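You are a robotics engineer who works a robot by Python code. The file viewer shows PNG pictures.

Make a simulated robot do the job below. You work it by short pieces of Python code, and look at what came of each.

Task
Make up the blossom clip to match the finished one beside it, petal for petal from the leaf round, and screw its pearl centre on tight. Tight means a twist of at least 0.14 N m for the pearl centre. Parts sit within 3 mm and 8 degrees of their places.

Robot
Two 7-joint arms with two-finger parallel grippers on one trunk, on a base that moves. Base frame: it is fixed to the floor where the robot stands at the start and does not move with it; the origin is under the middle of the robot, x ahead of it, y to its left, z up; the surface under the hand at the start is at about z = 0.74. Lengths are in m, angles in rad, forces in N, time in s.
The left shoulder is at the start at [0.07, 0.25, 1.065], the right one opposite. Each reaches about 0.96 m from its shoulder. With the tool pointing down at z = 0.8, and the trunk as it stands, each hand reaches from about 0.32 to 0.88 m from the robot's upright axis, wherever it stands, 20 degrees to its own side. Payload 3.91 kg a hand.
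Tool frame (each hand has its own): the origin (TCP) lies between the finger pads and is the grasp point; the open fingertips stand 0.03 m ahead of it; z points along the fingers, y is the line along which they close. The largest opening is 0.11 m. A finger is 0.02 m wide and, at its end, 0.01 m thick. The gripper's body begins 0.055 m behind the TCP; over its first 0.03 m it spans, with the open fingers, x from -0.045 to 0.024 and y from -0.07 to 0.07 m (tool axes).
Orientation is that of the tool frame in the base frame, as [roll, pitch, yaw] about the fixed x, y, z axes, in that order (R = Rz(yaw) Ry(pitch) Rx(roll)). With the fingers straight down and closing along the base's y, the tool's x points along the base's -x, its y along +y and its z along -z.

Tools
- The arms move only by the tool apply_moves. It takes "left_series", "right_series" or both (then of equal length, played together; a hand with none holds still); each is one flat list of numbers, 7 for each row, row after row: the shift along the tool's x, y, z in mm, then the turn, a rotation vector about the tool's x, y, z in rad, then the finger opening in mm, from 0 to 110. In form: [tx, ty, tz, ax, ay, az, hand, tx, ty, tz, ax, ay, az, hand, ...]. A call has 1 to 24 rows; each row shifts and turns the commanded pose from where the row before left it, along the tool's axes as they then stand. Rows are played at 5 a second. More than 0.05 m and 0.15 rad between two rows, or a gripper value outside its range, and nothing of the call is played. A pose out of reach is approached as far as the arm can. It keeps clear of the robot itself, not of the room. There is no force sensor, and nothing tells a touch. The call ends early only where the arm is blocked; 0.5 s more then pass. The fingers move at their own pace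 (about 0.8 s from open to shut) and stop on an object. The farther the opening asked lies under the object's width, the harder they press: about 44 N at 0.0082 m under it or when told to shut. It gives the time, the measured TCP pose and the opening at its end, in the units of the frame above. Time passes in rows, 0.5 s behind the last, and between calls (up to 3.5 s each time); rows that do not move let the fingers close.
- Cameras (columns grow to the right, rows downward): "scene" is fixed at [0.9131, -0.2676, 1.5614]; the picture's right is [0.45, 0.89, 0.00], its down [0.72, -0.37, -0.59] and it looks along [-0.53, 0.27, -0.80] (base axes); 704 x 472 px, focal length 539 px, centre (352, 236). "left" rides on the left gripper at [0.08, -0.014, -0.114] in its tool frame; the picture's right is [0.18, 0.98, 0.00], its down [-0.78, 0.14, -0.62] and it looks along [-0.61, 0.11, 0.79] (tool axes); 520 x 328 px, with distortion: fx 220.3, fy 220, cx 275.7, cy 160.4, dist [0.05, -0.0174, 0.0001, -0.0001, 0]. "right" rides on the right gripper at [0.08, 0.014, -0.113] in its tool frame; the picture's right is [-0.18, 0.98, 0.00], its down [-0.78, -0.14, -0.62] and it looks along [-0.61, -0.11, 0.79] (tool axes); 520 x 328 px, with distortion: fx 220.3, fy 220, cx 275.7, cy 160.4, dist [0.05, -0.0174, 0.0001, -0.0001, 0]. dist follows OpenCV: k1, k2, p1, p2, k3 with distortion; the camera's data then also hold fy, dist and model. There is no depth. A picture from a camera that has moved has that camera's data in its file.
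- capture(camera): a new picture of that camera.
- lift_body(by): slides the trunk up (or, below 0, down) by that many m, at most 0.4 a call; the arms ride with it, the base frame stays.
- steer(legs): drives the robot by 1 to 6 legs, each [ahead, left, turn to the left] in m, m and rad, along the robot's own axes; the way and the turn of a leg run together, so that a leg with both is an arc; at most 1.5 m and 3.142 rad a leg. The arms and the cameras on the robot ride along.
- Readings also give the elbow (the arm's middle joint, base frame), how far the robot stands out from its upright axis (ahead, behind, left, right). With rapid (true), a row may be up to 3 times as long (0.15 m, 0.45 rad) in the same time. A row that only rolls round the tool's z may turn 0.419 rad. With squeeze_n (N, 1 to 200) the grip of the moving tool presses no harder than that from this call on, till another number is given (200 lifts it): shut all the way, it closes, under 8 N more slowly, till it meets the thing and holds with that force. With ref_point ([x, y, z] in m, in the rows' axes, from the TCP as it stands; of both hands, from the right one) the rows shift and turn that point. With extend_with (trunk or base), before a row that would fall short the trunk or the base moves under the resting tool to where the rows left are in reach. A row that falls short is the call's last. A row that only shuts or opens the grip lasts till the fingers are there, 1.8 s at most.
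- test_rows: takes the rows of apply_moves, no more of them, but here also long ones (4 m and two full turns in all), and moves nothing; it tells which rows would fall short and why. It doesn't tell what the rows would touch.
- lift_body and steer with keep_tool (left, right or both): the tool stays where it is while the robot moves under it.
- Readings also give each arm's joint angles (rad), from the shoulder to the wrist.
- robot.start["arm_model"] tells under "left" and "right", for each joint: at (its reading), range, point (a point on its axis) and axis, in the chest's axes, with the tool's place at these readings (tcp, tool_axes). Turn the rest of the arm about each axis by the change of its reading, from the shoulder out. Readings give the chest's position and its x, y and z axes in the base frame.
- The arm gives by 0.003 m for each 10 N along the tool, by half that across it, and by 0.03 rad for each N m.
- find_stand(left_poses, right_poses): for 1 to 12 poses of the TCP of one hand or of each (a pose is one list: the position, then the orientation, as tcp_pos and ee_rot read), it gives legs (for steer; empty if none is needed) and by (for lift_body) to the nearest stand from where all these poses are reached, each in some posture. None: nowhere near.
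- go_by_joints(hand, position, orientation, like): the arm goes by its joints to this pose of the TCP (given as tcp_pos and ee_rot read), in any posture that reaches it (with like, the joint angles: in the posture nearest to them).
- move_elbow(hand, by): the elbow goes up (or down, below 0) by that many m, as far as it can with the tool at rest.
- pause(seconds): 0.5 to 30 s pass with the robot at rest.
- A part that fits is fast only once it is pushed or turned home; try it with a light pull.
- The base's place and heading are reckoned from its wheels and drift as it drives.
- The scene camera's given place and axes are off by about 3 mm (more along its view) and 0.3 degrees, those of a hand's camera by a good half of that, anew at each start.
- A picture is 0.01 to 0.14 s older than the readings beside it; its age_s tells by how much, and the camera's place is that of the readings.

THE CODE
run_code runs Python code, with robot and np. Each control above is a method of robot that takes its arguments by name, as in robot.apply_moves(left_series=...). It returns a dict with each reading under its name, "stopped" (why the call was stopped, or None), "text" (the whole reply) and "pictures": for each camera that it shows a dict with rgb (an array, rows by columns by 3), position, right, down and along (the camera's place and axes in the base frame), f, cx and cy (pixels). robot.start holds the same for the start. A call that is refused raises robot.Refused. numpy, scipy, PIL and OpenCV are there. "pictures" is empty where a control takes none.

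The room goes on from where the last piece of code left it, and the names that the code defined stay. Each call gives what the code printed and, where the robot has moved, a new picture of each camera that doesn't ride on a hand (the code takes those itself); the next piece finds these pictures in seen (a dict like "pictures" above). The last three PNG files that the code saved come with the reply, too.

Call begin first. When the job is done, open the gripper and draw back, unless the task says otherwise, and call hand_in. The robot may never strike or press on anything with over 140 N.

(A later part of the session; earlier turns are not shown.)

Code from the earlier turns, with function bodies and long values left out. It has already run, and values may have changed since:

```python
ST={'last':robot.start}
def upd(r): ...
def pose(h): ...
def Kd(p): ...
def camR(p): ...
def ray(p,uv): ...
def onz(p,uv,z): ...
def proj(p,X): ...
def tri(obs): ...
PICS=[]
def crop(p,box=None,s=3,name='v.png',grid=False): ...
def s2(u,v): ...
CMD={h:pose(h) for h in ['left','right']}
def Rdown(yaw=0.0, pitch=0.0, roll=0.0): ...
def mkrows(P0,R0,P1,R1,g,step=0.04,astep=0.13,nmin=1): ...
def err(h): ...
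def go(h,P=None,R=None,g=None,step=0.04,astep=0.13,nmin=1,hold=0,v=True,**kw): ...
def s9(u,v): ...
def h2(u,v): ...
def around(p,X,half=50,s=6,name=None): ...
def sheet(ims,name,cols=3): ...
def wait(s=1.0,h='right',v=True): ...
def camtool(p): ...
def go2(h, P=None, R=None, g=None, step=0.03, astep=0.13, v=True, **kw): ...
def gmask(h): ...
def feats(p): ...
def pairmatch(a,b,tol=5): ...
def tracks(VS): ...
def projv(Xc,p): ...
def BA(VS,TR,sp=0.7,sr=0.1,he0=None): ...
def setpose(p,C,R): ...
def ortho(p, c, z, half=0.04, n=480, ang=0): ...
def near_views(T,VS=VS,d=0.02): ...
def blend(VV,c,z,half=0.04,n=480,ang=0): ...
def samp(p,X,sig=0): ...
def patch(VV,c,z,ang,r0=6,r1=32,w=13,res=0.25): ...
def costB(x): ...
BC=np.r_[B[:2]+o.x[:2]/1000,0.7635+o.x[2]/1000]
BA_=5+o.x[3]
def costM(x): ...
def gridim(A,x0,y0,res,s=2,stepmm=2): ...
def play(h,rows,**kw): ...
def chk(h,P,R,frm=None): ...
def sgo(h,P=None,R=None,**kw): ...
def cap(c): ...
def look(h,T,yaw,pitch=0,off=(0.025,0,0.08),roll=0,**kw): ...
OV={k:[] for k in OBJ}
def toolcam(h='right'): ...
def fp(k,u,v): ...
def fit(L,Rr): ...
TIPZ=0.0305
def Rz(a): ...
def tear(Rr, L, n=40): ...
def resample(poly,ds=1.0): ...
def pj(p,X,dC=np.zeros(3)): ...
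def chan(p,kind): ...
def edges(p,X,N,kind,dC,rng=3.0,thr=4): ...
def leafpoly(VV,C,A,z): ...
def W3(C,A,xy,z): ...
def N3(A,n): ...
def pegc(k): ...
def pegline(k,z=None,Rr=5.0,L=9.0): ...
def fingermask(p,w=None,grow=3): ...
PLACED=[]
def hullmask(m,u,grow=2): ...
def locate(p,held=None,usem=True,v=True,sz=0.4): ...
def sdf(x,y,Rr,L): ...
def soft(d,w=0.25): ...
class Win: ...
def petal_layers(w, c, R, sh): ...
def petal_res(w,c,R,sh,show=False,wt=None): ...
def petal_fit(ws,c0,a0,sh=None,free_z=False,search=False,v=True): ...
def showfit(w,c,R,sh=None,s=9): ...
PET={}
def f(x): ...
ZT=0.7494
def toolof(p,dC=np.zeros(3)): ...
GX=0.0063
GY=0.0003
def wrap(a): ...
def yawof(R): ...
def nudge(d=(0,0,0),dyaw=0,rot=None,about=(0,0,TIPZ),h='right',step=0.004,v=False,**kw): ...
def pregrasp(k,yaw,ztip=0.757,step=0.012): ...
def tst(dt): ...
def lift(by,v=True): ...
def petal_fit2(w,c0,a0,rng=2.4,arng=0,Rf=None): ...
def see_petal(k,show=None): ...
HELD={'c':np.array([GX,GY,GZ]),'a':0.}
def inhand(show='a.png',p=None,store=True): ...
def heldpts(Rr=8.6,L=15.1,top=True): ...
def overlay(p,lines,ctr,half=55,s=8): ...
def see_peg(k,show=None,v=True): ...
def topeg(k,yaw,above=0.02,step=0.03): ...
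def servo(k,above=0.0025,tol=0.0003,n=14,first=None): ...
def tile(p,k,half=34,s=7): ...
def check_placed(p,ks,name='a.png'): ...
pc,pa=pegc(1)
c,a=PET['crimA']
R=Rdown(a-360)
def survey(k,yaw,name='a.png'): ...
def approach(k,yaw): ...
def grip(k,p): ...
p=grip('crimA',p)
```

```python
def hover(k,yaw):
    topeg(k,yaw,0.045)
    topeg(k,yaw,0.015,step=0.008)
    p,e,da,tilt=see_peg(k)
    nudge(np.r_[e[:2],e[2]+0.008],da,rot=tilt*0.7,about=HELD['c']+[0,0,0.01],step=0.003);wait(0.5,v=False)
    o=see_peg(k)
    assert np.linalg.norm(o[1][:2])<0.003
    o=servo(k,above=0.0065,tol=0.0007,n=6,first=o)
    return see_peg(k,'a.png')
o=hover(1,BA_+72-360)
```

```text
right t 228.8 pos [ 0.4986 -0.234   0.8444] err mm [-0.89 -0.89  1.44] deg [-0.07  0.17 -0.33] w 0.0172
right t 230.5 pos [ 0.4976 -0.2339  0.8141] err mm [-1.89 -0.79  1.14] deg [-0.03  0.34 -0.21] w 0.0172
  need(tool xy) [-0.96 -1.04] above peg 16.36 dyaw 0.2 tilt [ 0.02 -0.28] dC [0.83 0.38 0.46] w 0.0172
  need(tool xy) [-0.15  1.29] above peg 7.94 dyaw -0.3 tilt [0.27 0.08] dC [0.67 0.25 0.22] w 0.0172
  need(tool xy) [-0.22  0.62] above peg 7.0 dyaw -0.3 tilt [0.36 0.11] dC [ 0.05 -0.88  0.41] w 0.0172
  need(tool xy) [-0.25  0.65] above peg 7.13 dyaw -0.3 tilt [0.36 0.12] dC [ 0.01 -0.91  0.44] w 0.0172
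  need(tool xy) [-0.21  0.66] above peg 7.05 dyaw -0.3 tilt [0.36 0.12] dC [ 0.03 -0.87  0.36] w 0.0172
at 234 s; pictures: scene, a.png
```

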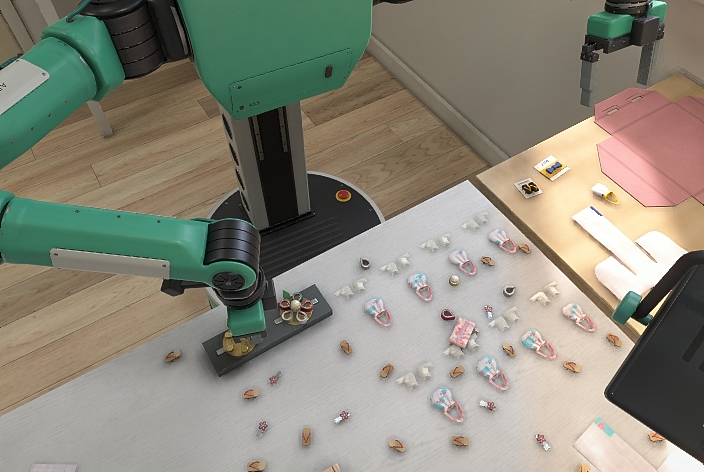

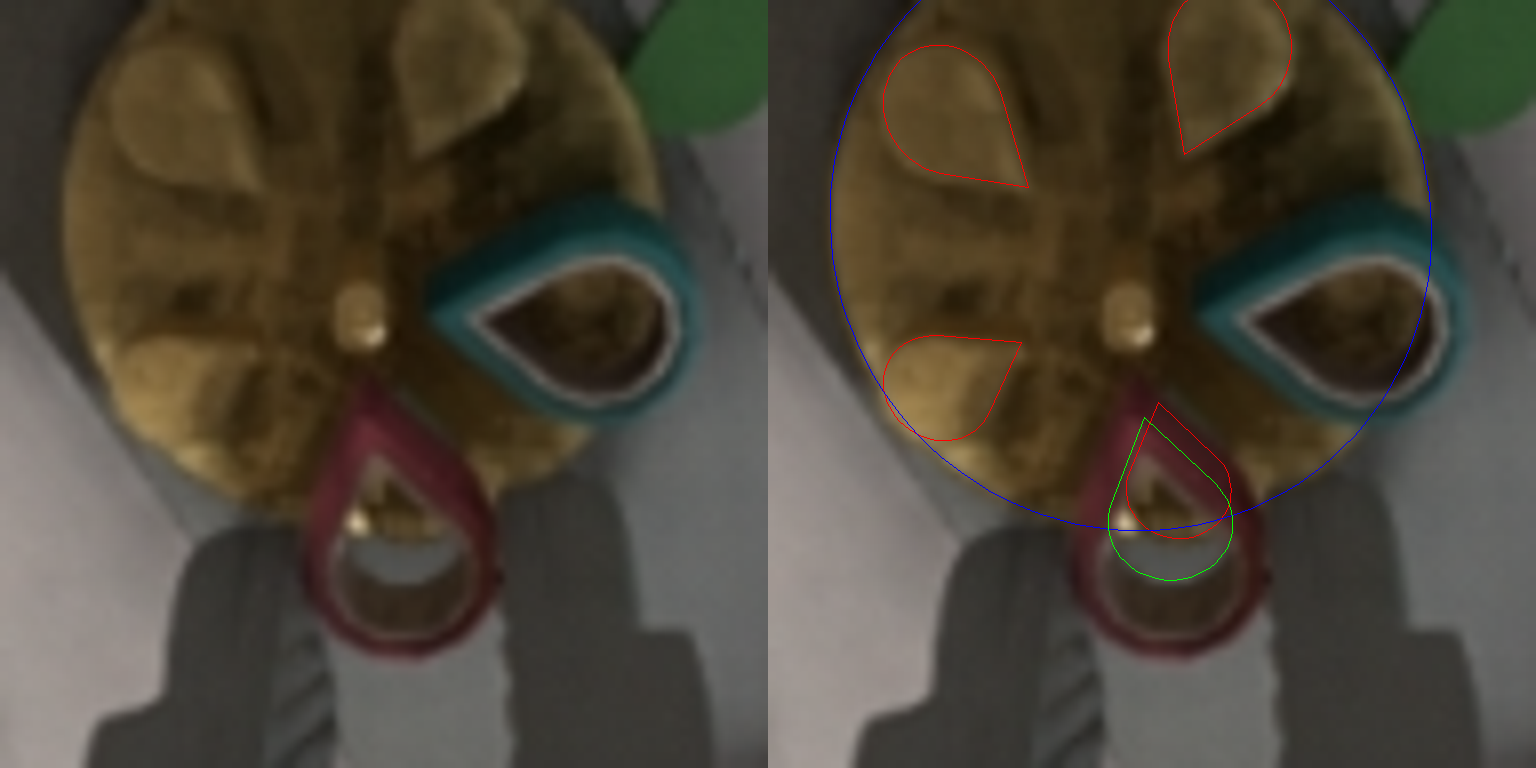

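```python
def insert(k,o):
    lift(-(-o[1][2]-0.002),v=False)
    o=servo(k,above=0.0017,tol=0.00032,n=20)
    p,e,da,tilt=o
    assert np.linalg.norm(e[:2])<0.00045
    ims=[tile(p,k)];tot=0
    by=-(-e[2]+0.002);lift(by);p,e,da,tilt=see_peg(k);ims.append(tile(p,k))
    if -e[2]<-0.0012:
        by=-(-e[2]+0.0045+0.0012);lift(by);p,e,da,tilt=see_peg(k);ims.append(tile(p,k))
    sheet(ims,'a.png');return p,e,da,tilt
o=insert(1,o)
```

```text
need(tool xy) [-0.52  0.52] above peg 1.79 dyaw -0.4 tilt [0.29 0.13] dC [ 0.87 -1.26  0.11] w 0.0172
  need(tool xy) [-0.55  0.49] above peg 2.0 dyaw -0.4 tilt [0.29 0.13] dC [ 0.83 -1.28  0.22] w 0.0172
  need(tool xy) [0.74 0.02] above peg 2.06 dyaw -0.3 tilt [0.29 0.11] dC [ 0.11 -0.43  0.29] w 0.0172
  need(tool xy) [ 0.62 -0.17] above peg 1.74 dyaw -0.3 tilt [0.32 0.13] dC [ 0.3  -0.43  0.19] w 0.0172
  need(tool xy) [-0.61 -0.08] above peg 1.98 dyaw -0.4 tilt [0.32 0.12] dC [1.26 0.05 0.69] w 0.0172
  need(tool xy) [-0.67 -0.04] above peg 1.92 dyaw -0.4 tilt [0.32 0.12] dC [1.28 0.1  0.64] w 0.0172
  need(tool xy) [ 0.19 -0.63] above peg 1.91 dyaw -0.4 tilt [0.33 0.13] dC [ 0.64 -0.55  0.34] w 0.0172
  need(tool xy) [-0.81 -0.86] above peg 2.95 dyaw -0.4 tilt [0.28 0.1 ] dC [ 0.38 -0.61  0.17] w 0.0172
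  need(tool xy) [-0.44  0.4 ] above peg 1.35 dyaw -0.3 tilt [0.26 0.04] dC [ 0.91 -0.1   0.75] w 0.0172
  need(tool xy) [-0.48  0.37] above peg 1.3 dyaw -0.3 tilt [0.26 0.04] dC [ 0.92 -0.08  0.79] w 0.0172
  need(tool xy) [ 0.27 -0.2 ] above peg 0.55 dyaw -0.3 tilt [0.34 0.1 ] dC [ 0.28 -0.79  0.76] w 0.0172
  need(tool xy) [ 0.25 -0.42] above peg 2.11 dyaw -0.4 tilt [0.33 0.11] dC [-0.1   0.11  0.7 ] w 0.0172
  need(tool xy) [0.53 0.15] above peg 1.69 dyaw -0.3 tilt [0.29 0.03] dC [ 0.15 -0.25  0.31] w 0.0172
  need(tool xy) [0.28 0.54] above peg 2.03 dyaw -0.3 tilt [0.26 0.04] dC [ 0.03 -0.29  0.37] w 0.0172
  need(tool xy) [-0.14  0.16] above peg 0.29 dyaw -0.3 tilt [0.32 0.12] dC [ 0.27 -0.2   0.55] w 0.0172
  need(tool xy) [-0.66  0.09] above peg 2.39 dyaw -0.3 tilt [0.37 0.12] dC [-0.14 -0.28  0.11] w 0.0172
  need(tool xy) [ 0.26 -0.2 ] above peg 2.56 dyaw -0.3 tilt [0.32 0.1 ] dC [-0.19  0.2   0.33] w 0.0172
  need(tool xy) [ 0.2  -0.49] above peg 1.33 dyaw -0.4 tilt [0.4  0.07] dC [-0.07  0.59  0.66] w 0.0172
  need(tool xy) [-0.03  0.03] above peg 0.48 dyaw -0.4 tilt [0.32 0.06] dC [ 0.09 -0.24  0.73] w 0.0172
  need(tool xy) [-0.62 -0.13] above peg 1.4 dyaw -0.3 tilt [0.33 0.06] dC [ 0.22 -1.18  0.22] w 0.0172
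  need(tool xy) [ 0.2  -0.44] above peg 3.03 dyaw -0.4 tilt [0.34 0.09] dC [ 0.3  -0.17  0.04] w 0.0172
not converged
Traceback (most recent call last):
  File "code48", line 12, in <module>
    o=insert(1,o)
  File "code48", line 6, in insert
    assert np.linalg.norm(e[:2])<0.00045
           ^^^^^^^^^^^^^^^^^^^^^^^^^^^^^
AssertionError
at 257 s; pictures: scene
```

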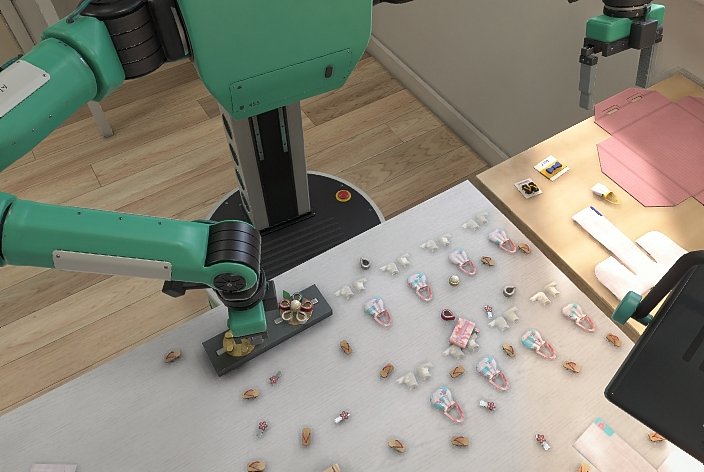

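```python
def servo2(k,above=0.0018,tol=0.00033,n=20,first=None):
    p,e,da,tilt=first or see_peg(k)
    for i in range(n):
        ez=e[2]+above;ex=np.linalg.norm(e[:2])
        if ex<tol and abs(ez)<0.002 and abs(da)<1.2:return p,e,da,tilt
        nudge(np.r_[e[:2]*(0.8 if ex>0.0015 else 0.45),ez*0.4 if abs(ez)>0.001 else 0],da*0.8 if abs(da)>0.7 else 0,about=HELD['c']+[0,0,0.01],step=0.002);wait(0.7,v=False)
        p,e,da,tilt=see_peg(k)
    raise RuntimeError('not converged')
def insert(k,o=None):
    if o is not None: lift(-(-o[1][2]-0.002),v=False)
    p,e,da,tilt=servo2(k)
    ims=[tile(p,k)]
    by=-(-e[2]+0.002);lift(by);p,e,da,tilt=see_peg(k);ims.append(tile(p,k))
    if -e[2]<-0.0012:
        by=-(-e[2]+0.0045+0.0012);lift(by);p,e,da,tilt=see_peg(k);ims.append(tile(p,k))
    sheet(ims,'a.png');return p,e,da,tilt
o=insert(1)
```

```text
need(tool xy) [ 0.24 -0.43] above peg 2.99 dyaw -0.4 tilt [0.34 0.09] dC [ 0.31 -0.13 -0.  ] w 0.0172
  need(tool xy) [-0.08 -0.37] above peg 1.69 dyaw -0.3 tilt [0.36 0.11] dC [ 0.58 -0.55 -0.05] w 0.0172
  need(tool xy) [ 0.36 -0.14] above peg 2.4 dyaw -0.3 tilt [0.34 0.07] dC [ 0.78  0.79 -0.08] w 0.0172
  need(tool xy) [ 0.31 -0.19] above peg 2.45 dyaw -0.3 tilt [0.34 0.07] dC [ 0.72  0.76 -0.03] w 0.0172
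  need(tool xy) [ 0.34 -0.16] above peg 2.42 dyaw -0.3 tilt [0.34 0.07] dC [ 0.75  0.78 -0.06] w 0.0172
  need(tool xy) [0.11 0.34] above peg 2.42 dyaw -0.3 tilt [0.34 0.07] dC [0.63 0.44 0.39] w 0.0172
  need(tool xy) [0.09 0.28] above peg 2.44 dyaw -0.3 tilt [0.34 0.07] dC [0.57 0.44 0.41] w 0.0172
lift -0.004438185238834656 t 264.9 chest [0.0026, 0.0017, 1.0619] pos [ 0.499  -0.2332  0.7947] err [-1.68 -1.42 -0.12] None
  need(tool xy) [-0.28  0.16] above peg -2.3 dyaw -0.3 tilt [ 0.31 -0.01] dC [ 0.51 -1.06  0.41] w 0.0172
lift -0.0034017165415807958 t 265.5 chest [0.002, 0.001, 1.0567] pos [ 0.4994 -0.2327  0.793 ] err [-1.28 -0.92  1.58] None
  need(tool xy) [0.06 0.05] above peg -3.63 dyaw -0.3 tilt [0.31 0.09] dC [ 0.02 -0.49  0.64] w 0.0172
at 266 s; pictures: scene, a.png
```

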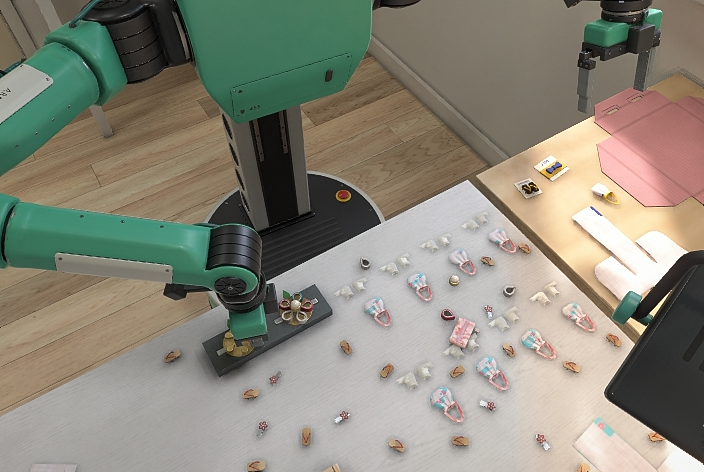

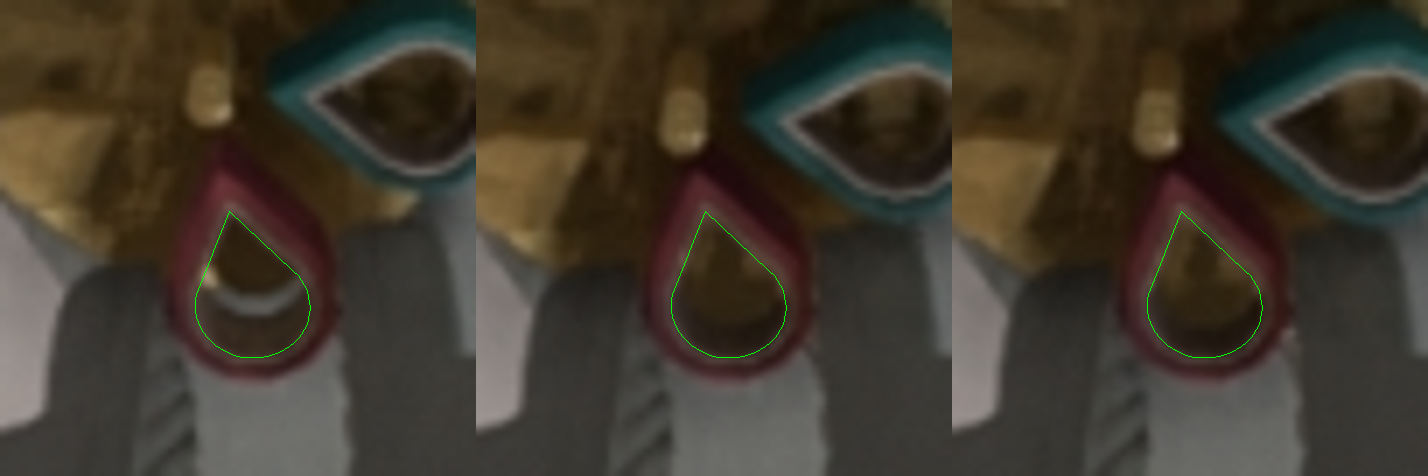

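```python
def finish(k,yaw,press=0.002):
    lift(-press);see_peg(k);lift(press+0.0005);see_peg(k)
    go('right',g=24,hold=2)
    lift(0.0125)
    PLACED.append(k)
    nudge([0,0,0.025],step=0.008)
    p=look('right',BC,yaw,0,off=(0.025,0,0.075),step=0.015,g=40)
    check_placed(p,PLACED);return p
p=finish(1,-270)
```

```text
lift -0.002 t 266.2 chest [0.0021, 0.0001, 1.0526] pos [ 0.4993 -0.2327  0.7927] err [-1.38 -0.92  3.28] None
  need(tool xy) [0.06 0.1 ] above peg -4.01 dyaw -0.3 tilt [0.36 0.17] dC [ 0.1  -0.48  0.59] w 0.0172
lift 0.0025 t 267.1 chest [0.0023, 0.0001, 1.0526] pos [ 0.4995 -0.2328  0.7927] err [-1.18 -1.02  0.78] None
  need(tool xy) [-0.05  0.18] above peg -3.92 dyaw -0.3 tilt [0.31 0.01] dC [ 0.05 -0.54  0.63] w 0.0172
right t 268.0 pos [ 0.4986 -0.2344  0.7932] err mm [-2.08 -2.62  1.28] deg [-0.07 -0.   -0.08] w 0.0242
lift 0.0125 t 268.9 chest [0.0025, 0.0009, 1.0684] pos [ 0.4993 -0.2327  0.8043] err [-1.38 -0.92 -0.12] None
right t 271.5 pos [ 0.4918 -0.2365  0.8397] err mm [-1.3  -2.27  0.66] deg [-0.11 -0.09 -0.01] w 0.0403
  locate d [-0.29 -0.22  0.1 ] n 136 med 0.13
  peg 2 off [0.05 0.28] deg -0.3 rms 23.2
  peg 1 off [0.27 0.54] deg -0.7 rms 32.5
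at 272 s; pictures: scene, a.png
```

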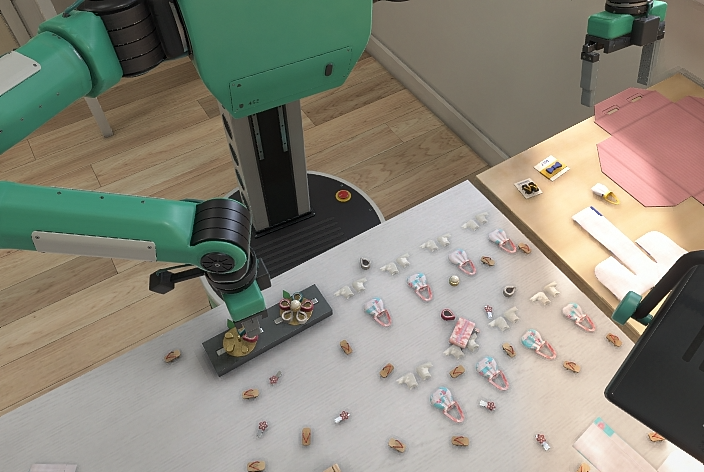

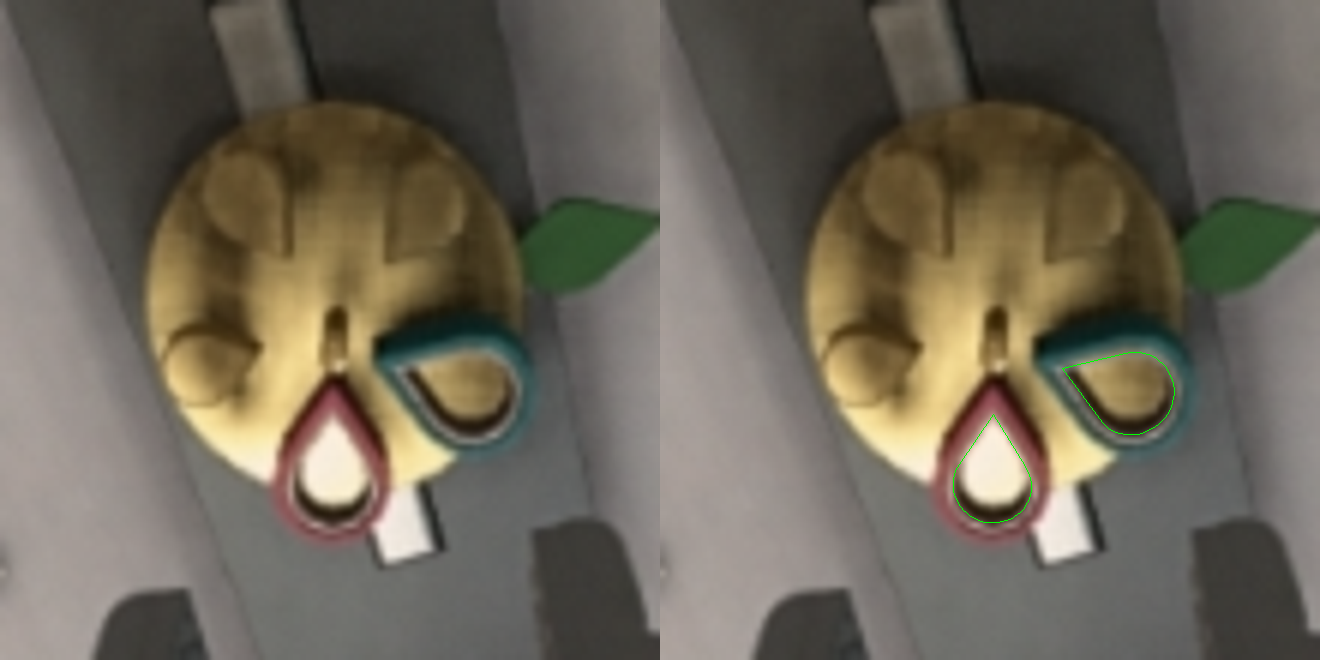

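```python
sgo('right',[0.49,-0.22,0.87],Rdown(-180))
sgo('right',[0.48,-0.10,0.87],Rdown(-80))
survey('whiteA',10)
```

```text
right t 276.3 pos [ 0.4884 -0.2225  0.8693] err mm [-1.6 -2.5 -0.7] deg [ 0.09  0.06 -0.06] w 0.0403
right t 281.2 pos [ 0.4788 -0.1006  0.8688] err mm [-1.2 -0.6 -1.2] deg [-0.14  0.13 -0.42] w 0.0403
right t 285.8 pos [ 0.4592 -0.0019  0.828 ] err mm [-0.72 -0.76 -1.4 ] deg [-0.12  0.15 -0.17] w 0.0299
survey whiteA [445.58  -4.06 749.4 ] 10.5 10.8 moved [-0.3 -0.1  0. ]
at 286 s; pictures: scene, a.png
```

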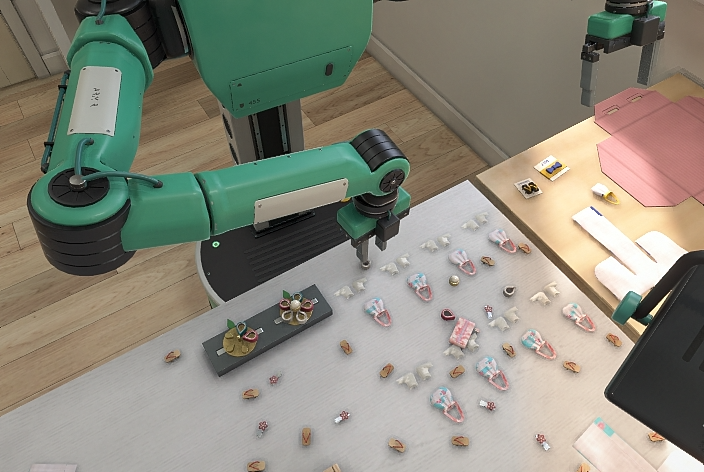

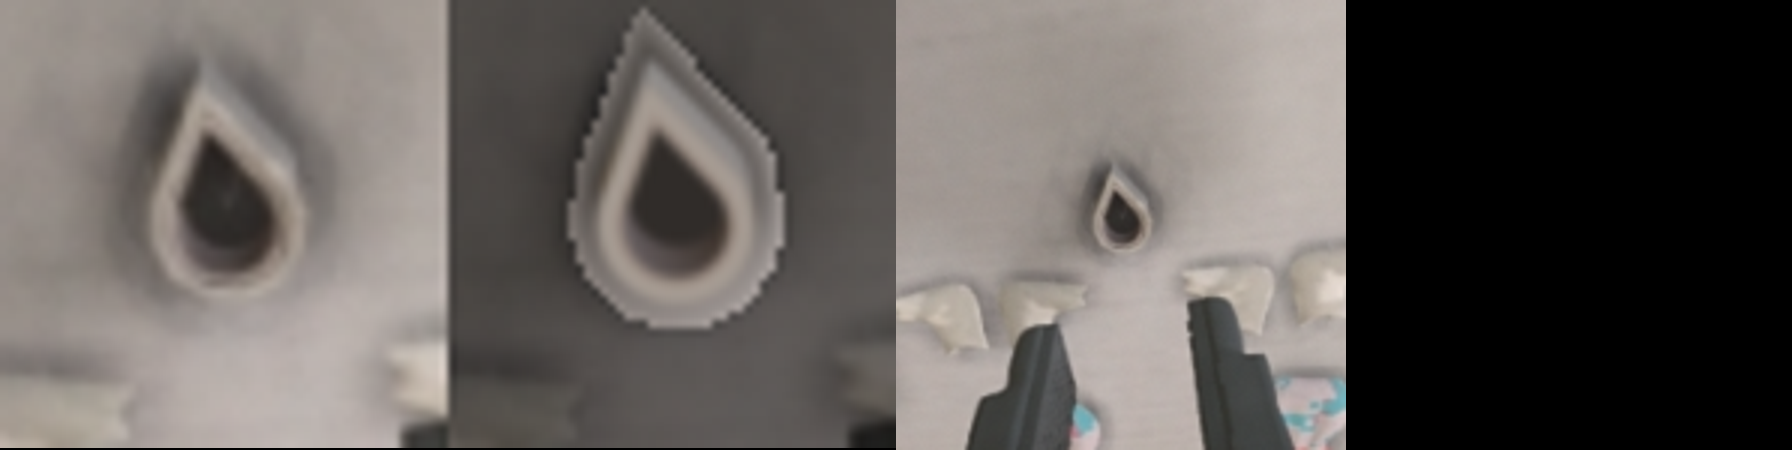

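```python
def footprint(k,g=30,z=0.744,p=None,name='a.png'):
    p=p or OV[k][-1];c,a=PET[k]
    L=[]
    for s in (-1,1):
        for zz,col in ((z,(255,0,0)),(z+0.006,(0,0,255))):
            xy=np.array([[GX*1000-10,s*g/2],[GX*1000+10,s*g/2],[GX*1000+10,s*(g/2+10)],[GX*1000-10,s*(g/2+10)]])
            L.append((pj(p,W3(c,a,xy,zz)),col))
    overlay(p,L,pj(p,c)[0],55,8).save(name)
footprint('whiteA')
```

```text
at 286 s; pictures: a.png
```

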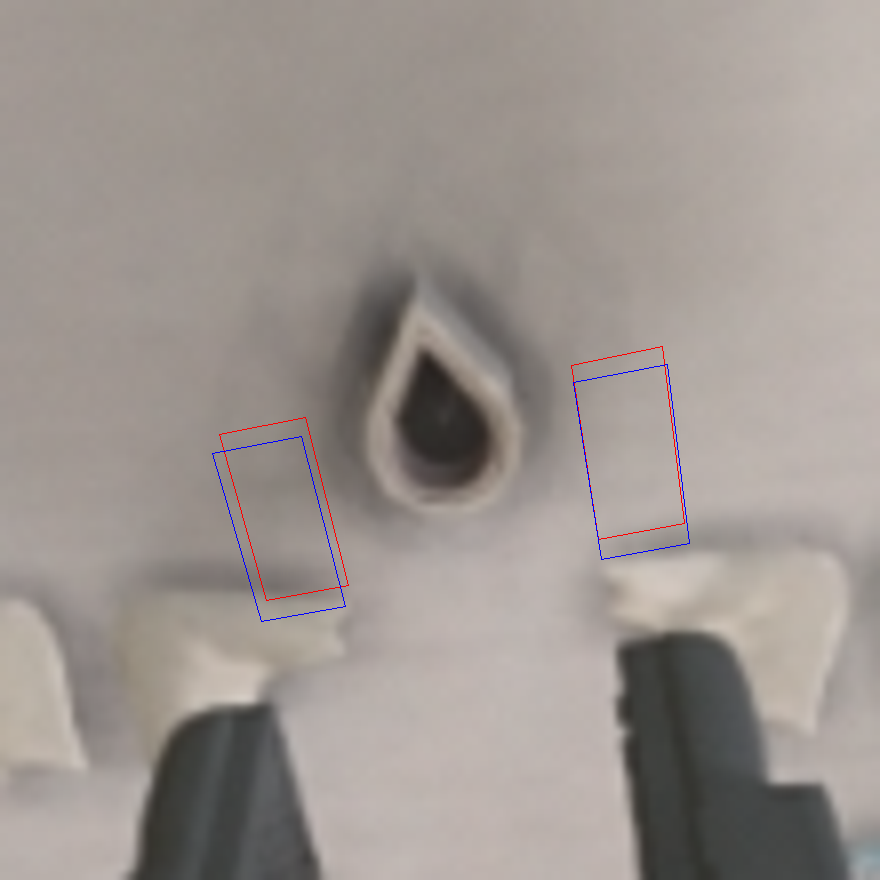

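```python
def relocate(k,yaw,shift,gx=0.001,dyaw=0):
    global GX
    GX=gx
    try:
        p=approach(k,yaw)
        go('right',g=22,hold=1,v=False)
        go('right',g=0,hold=3,squeeze_n=7,v=False);wait(0.7)
        lift(0.004,v=False)
        nudge(shift,dyaw,about=(gx,GY,TIPZ),step=0.004);wait(0.5)
        lift(-0.0042)
        go('right',g=30,hold=2)
        lift(0.015)
        nudge([0,0,0.02],step=0.008)
        PET[k]=(PET[k][0]+shift,PET[k][1]+dyaw)
    finally:
        GX=0.0063
relocate('whiteA',10.5,np.array([-0.015,-0.002,0]))
lift(-0.015)
survey('whiteA',10,'b.png');footprint('whiteA',name='c.png')
```

```text
right t 287.8 pos [ 0.4472 -0.0059  0.8052] err mm [ 0.58 -1.72 -0.3 ] deg [-0.24  0.19  0.02] w 0.0299
  petal [444.87  -3.55 749.4 ] 9.1 rms 9.4 in tool [ 1.88  1.99 55.74] dyaw -1.4 tipz 774.64 tilt [ 0.21 -0.26  0.  ]
  petal [445.37  -3.3  749.4 ] 9.0 rms 11.3 in tool [-1.12 -0.08 36.84] dyaw 0.1 tipz 755.74 tilt [0.17 0.23 0.  ]
  petal [446.79  -2.86 749.4 ] 11.1 rms 13.2 in tool [ 0.48 -0.12 29.21] dyaw 2.2 tipz 748.11 tilt [0.17 0.28 0.  ]
  petal [447.07  -3.26 749.4 ] 10.9 rms 14.4 in tool [ 0.31  0.67 24.69] dyaw 0.5 tipz 743.59 tilt [-0.06  0.22  0.  ]
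  petal [446.52  -3.39 749.4 ] 10.7 rms 16.7 in tool [ 0.06  0.78 24.93] dyaw 0.4 tipz 743.83 tilt [-0.02  0.21  0.  ]
  petal [446.32  -3.69 749.4 ] 11.0 rms 14.8 in tool [ 1.07  0.14 23.84] dyaw 0.6 tipz 742.75 tilt [-0.05  0.23  0.  ]
  wait t 297.1 pos [ 0.4472 -0.0038  0.7736] err [-1.11 -1.42  0.17] [-0.17  0.15 -0.28] w 0.0172 chest [0.0042, 0.0016, 1.0679]
  wait t 299.8 pos [ 0.4317 -0.006   0.7771] err [-1.61 -1.62 -0.33] [-0.17  0.15 -0.28] w 0.0172 chest [0.004, 0.0014, 1.0726]
lift -0.0042 t 300.6 chest [0.0036, 0.0018, 1.0687] pos [ 0.4324 -0.0055  0.7725] err [-0.91 -1.12 -0.73] None
right t 301.6 pos [ 0.4317 -0.0058  0.7727] err mm [-1.61 -1.42 -0.53] deg [-0.37  0.23 -0.28] w 0.0301
lift 0.015 t 302.5 chest [0.0033, 0.0016, 1.0817] pos [ 0.4327 -0.005   0.7871] err [-0.61 -0.62 -1.13] None
lift -0.015 t 304.4 chest [0.0032, 0.0021, 1.0693] pos [ 0.4312 -0.0056  0.7917] err [-2.11 -1.22 -1.53] None
right t 305.9 pos [ 0.4443 -0.0047  0.8274] err mm [-1.06 -1.24 -2.  ] deg [0.03 0.01 0.  ] w 0.0301
survey whiteA [430.23  -5.55 749.4 ] 9.0 10.8 moved [-0.4  0.5  0. ]
at 306 s; pictures: scene, a.png, b.png, c.png
```

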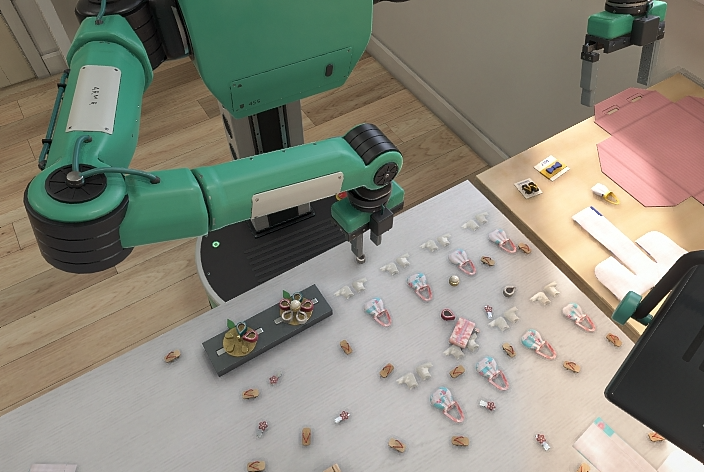

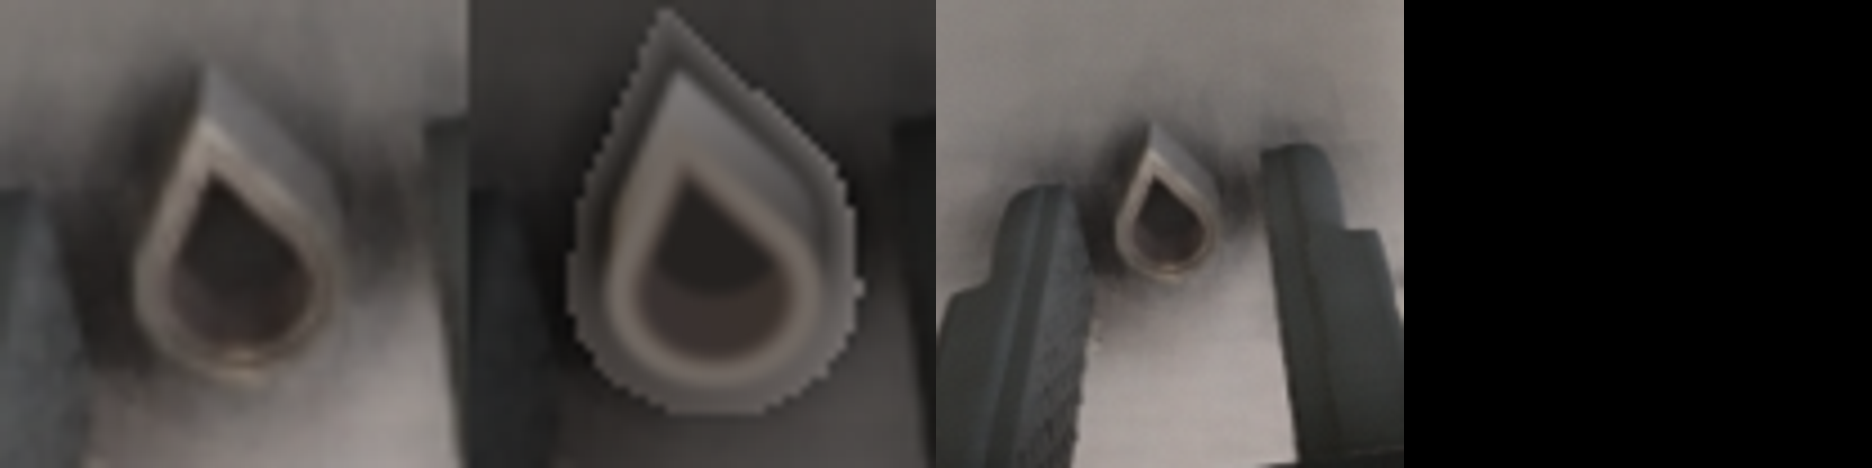

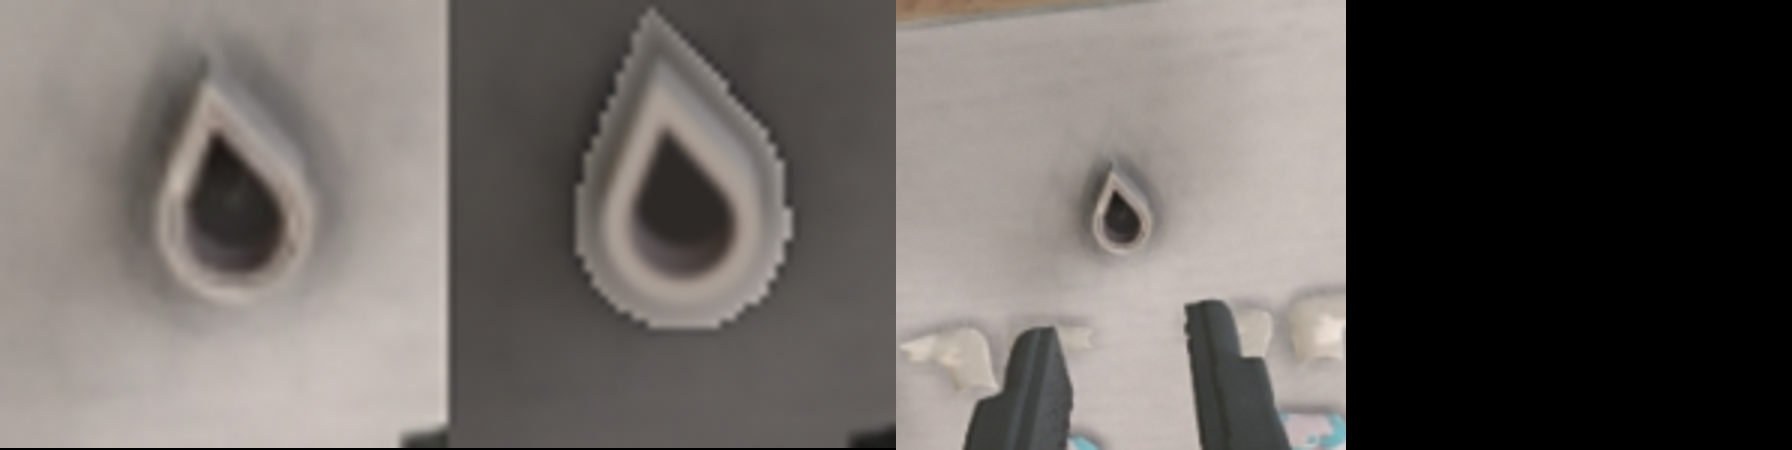

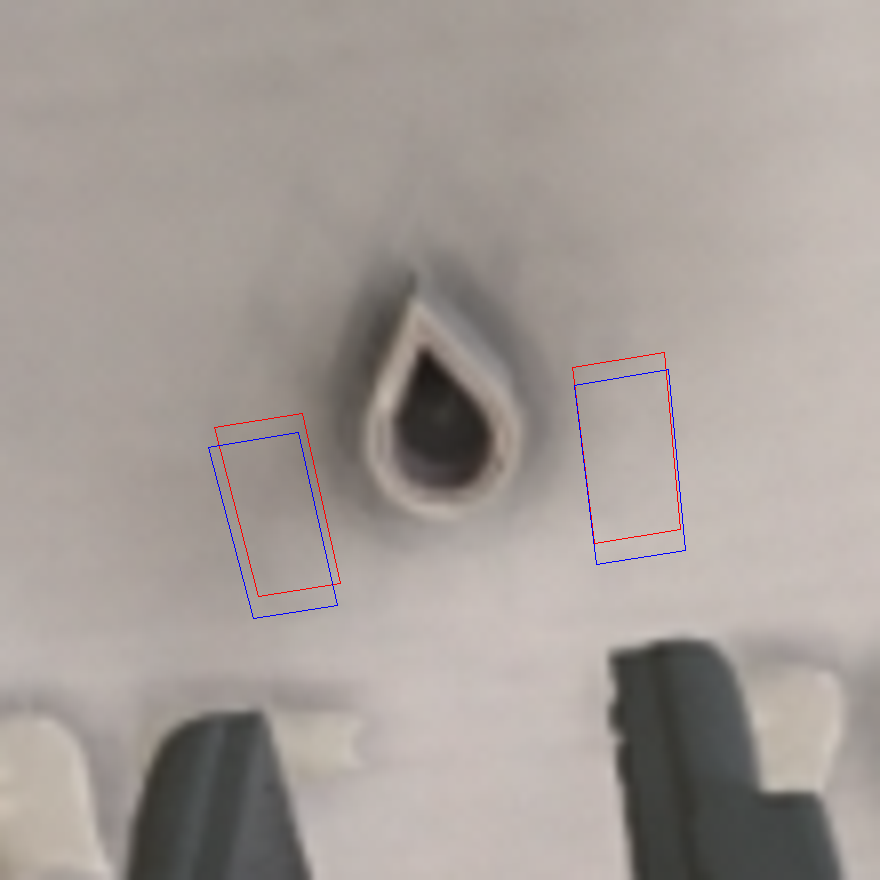

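```python
def see_petal(k,show=None):
    p=cap('right');c,a=PET[k]
    w=Win(p,p,c+Rz(a)@[-0.003,0,-0.003],26,w=p['w'])
    c,a,rms=petal_fit2(w,c,a)
    P,R=toolof(p);q=R.T@(c-P)
    want=P+R@[GX,GY,q[2]];d=c-want
    tilt=np.degrees(np.cross(R[:,2],[0,0,-1]))
    print('  petal',np.round(c*1000,2),round(a,1),'rms',round(rms,1),'in tool',np.round(q*1000,2),'dyaw',round(wrap(a-yawof(R)),1),'tipz',round((P+R@[0,0,TIPZ])[2]*1000,2),'tilt',np.round(tilt,2))
    if show:sheet([showfit(w,c,Rz(a),s=9),around(p,c,52,4.5)],show,2)
    if rms>21 or rms<4 or np.linalg.norm(c-PET[k][0])>0.004: raise RuntimeError('bad fit')
    return p,c,a,np.r_[d[:2],0],wrap(a-yawof(R)),(P+R@[0,0,TIPZ])[2],tilt
p=approach('whiteA',9.5)
p=grip('whiteA',p)
```

```text
right t 307.9 pos [ 0.4364 -0.0037  0.8025] err mm [-0.1  1.1 -3. ] deg [-0.05  0.11 -0.07] w 0.0301
  petal [430.04  -5.28 749.4 ] 8.5 rms 10.4 in tool [ 6.41 -1.03 53.63] dyaw -1.0 tipz 772.52 tilt [ 0.08 -0.1   0.  ]
  petal [431.24  -5.58 749.4 ] 8.5 rms 11.2 in tool [ 4.52  0.65 39.17] dyaw 0.1 tipz 758.08 tilt [-0.29  0.1   0.  ]
  petal [431.4   -4.61 749.4 ] 9.3 rms 12.8 in tool [ 5.32  2.38 29.22] dyaw 0.8 tipz 748.12 tilt [-0.28  0.09  0.  ]
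  petal [431.69  -5.16 749.4 ] 8.8 rms 14.8 in tool [ 5.78 -0.09 24.08] dyaw -0.1 tipz 742.98 tilt [-0.15  0.02  0.  ]
  petal [431.85  -5.04 749.4 ] 9.1 rms 14.3 in tool [ 5.97  0.23 24.33] dyaw 0.2 tipz 743.23 tilt [-0.15  0.02  0.  ]
  wait t 315.5 pos [ 0.438  -0.006   0.7736] err [-0.74 -1.67 -0.57] [-0.28  0.36 -0.25] w 0.0172 chest [0.0034, 0.0021, 1.0693]
z 0.024328173959353175 0.02421650381692049
right t 318.4 pos [ 0.4367 -0.0062  0.8397] err mm [-2.04 -1.87 -1.47] deg [-0.28  0.36 -0.25] w 0.0172
  inhand [ 6.92  0.44 24.25] 4.1 rms 16.4 w 0.0172
at 318 s; pictures: scene, a.png, b.png
```

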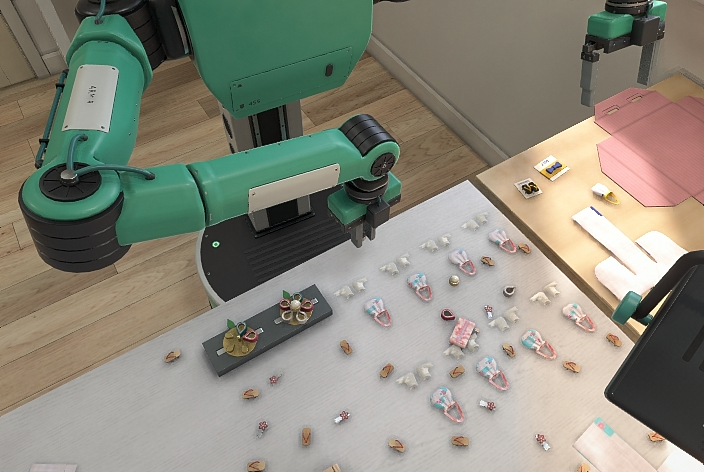

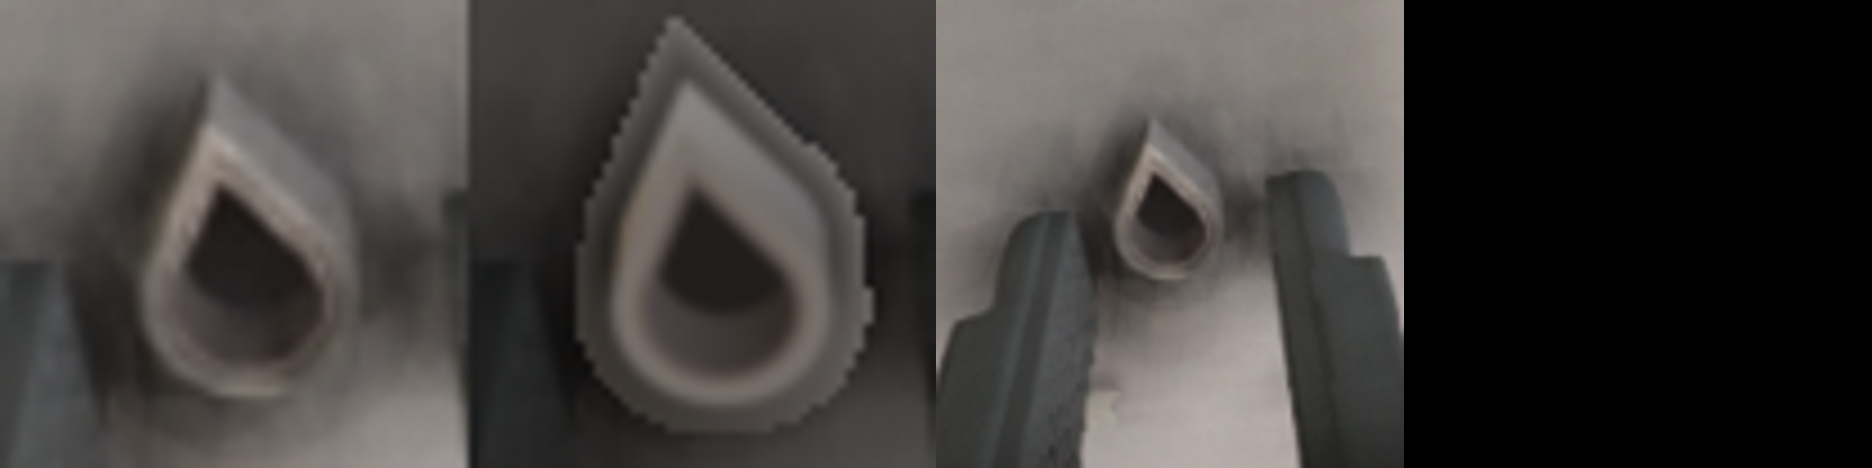

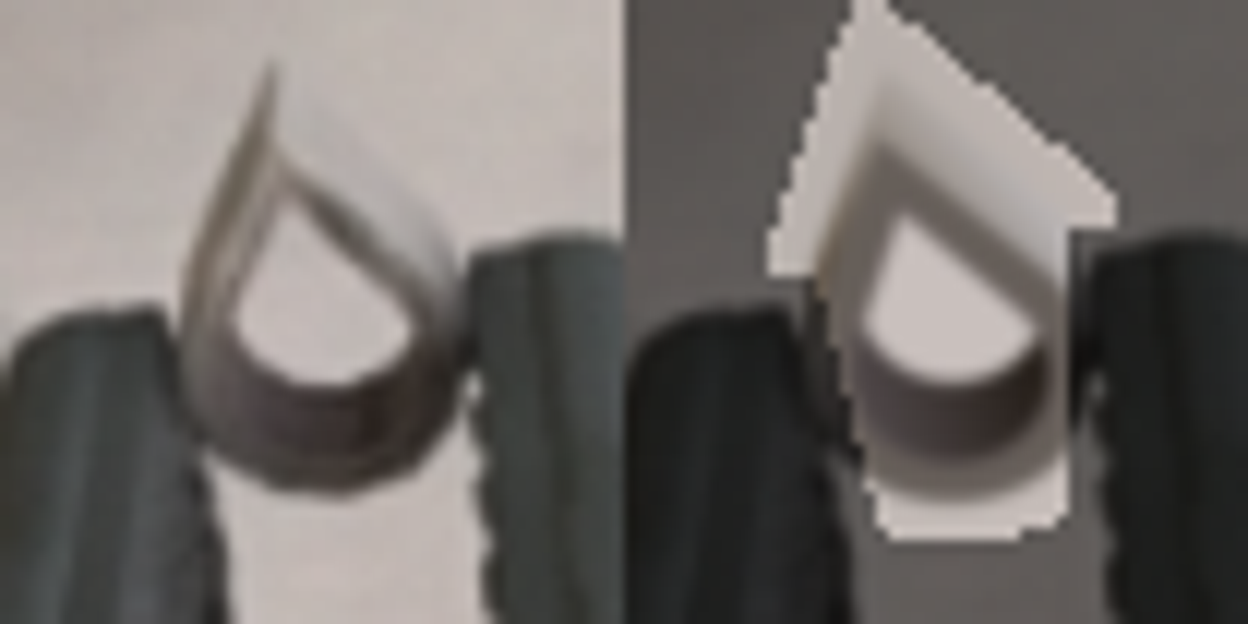

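```python
def nrm(x,y,Rr,L):
    s=Rr/L;c=np.sqrt(1-s*s);line=x*c+np.abs(y)*s<0;r=np.hypot(x,y)+1e-9
    return np.where(line,-s,x/r),np.where(line,c*np.tanh(y/0.15),y/r)
def petal_layers(w,c,R,sh):
    D=w.D@R;C=(w.C-c)@R*1000
    def at(z):
        t=(z-C[2])/D[:,2];return C[0]+t*D[:,0],C[1]+t*D[:,1]
    x0,y0=at(0);x1,y1=at(-sh['H'])
    do=sdf(x0,y0,sh['Ro'],sh['Lo']);dh=do.copy();fh=np.zeros_like(do);prev=do;fs=np.linspace(0,1,9)
    for f in fs[1:]:
        d=sdf(x0+(x1-x0)*f,y0+(y1-y0)*f,sh['Ro'],sh['Lo'])
        out=dh>0
        fh=np.where(out&(d<0),f-0.125*(-d)/(prev-d+1e-9),np.where(out&(d<dh),f,fh))
        dh=np.minimum(dh,d);prev=d
    nx,ny=nrm(x0+(x1-x0)*fh,y0+(y1-y0)*fh,sh['Ro'],sh['Lo'])
    o=soft(do);m=soft(sdf(x0,y0,sh['Rm'],sh['Lm']));i=soft(sdf(x0,y0,sh['Ri'],sh['Li']));hl=soft(dh)
    fl=np.minimum(i,soft(sdf(x1,y1,sh['Ri'],sh['Li'])))
    bg=1-hl;db=sdf(x1,y1,sh['Ro'],sh['Lo']).clip(0)
    xs,ys=x0/10,y0/10
    L=[bg,bg*xs,bg*ys,bg*np.exp(-db/3),hl-o,(hl-o)*ny,(hl-o)*nx,(hl-o)*xs,o-m,(o-i)*xs,(o-i)*ys,m-i,i-fl,(i-fl)*ys,fl]
    return L,dh
inhand('a.png')
# dark background: the robot's base, seen past the table's edge
sgo('right',[0.40,-0.04,0.85],Rdown(-150))
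inhand('b.png');crop(PICS[-1],None,1.5,'c.png')
```

```text
inhand [ 7.09  0.31 24.25] 0.6 rms 10.0 w 0.0172
right t 326.1 pos [ 0.3993 -0.0406  0.8492] err mm [-0.7 -0.6 -0.8] deg [ 0.09  0.25 -0.21] w 0.0172
  inhand [ 7.26  0.22 24.25] 1.6 rms 22.8 w 0.0172
at 326 s; pictures: scene, a.png, b.png, c.png
```

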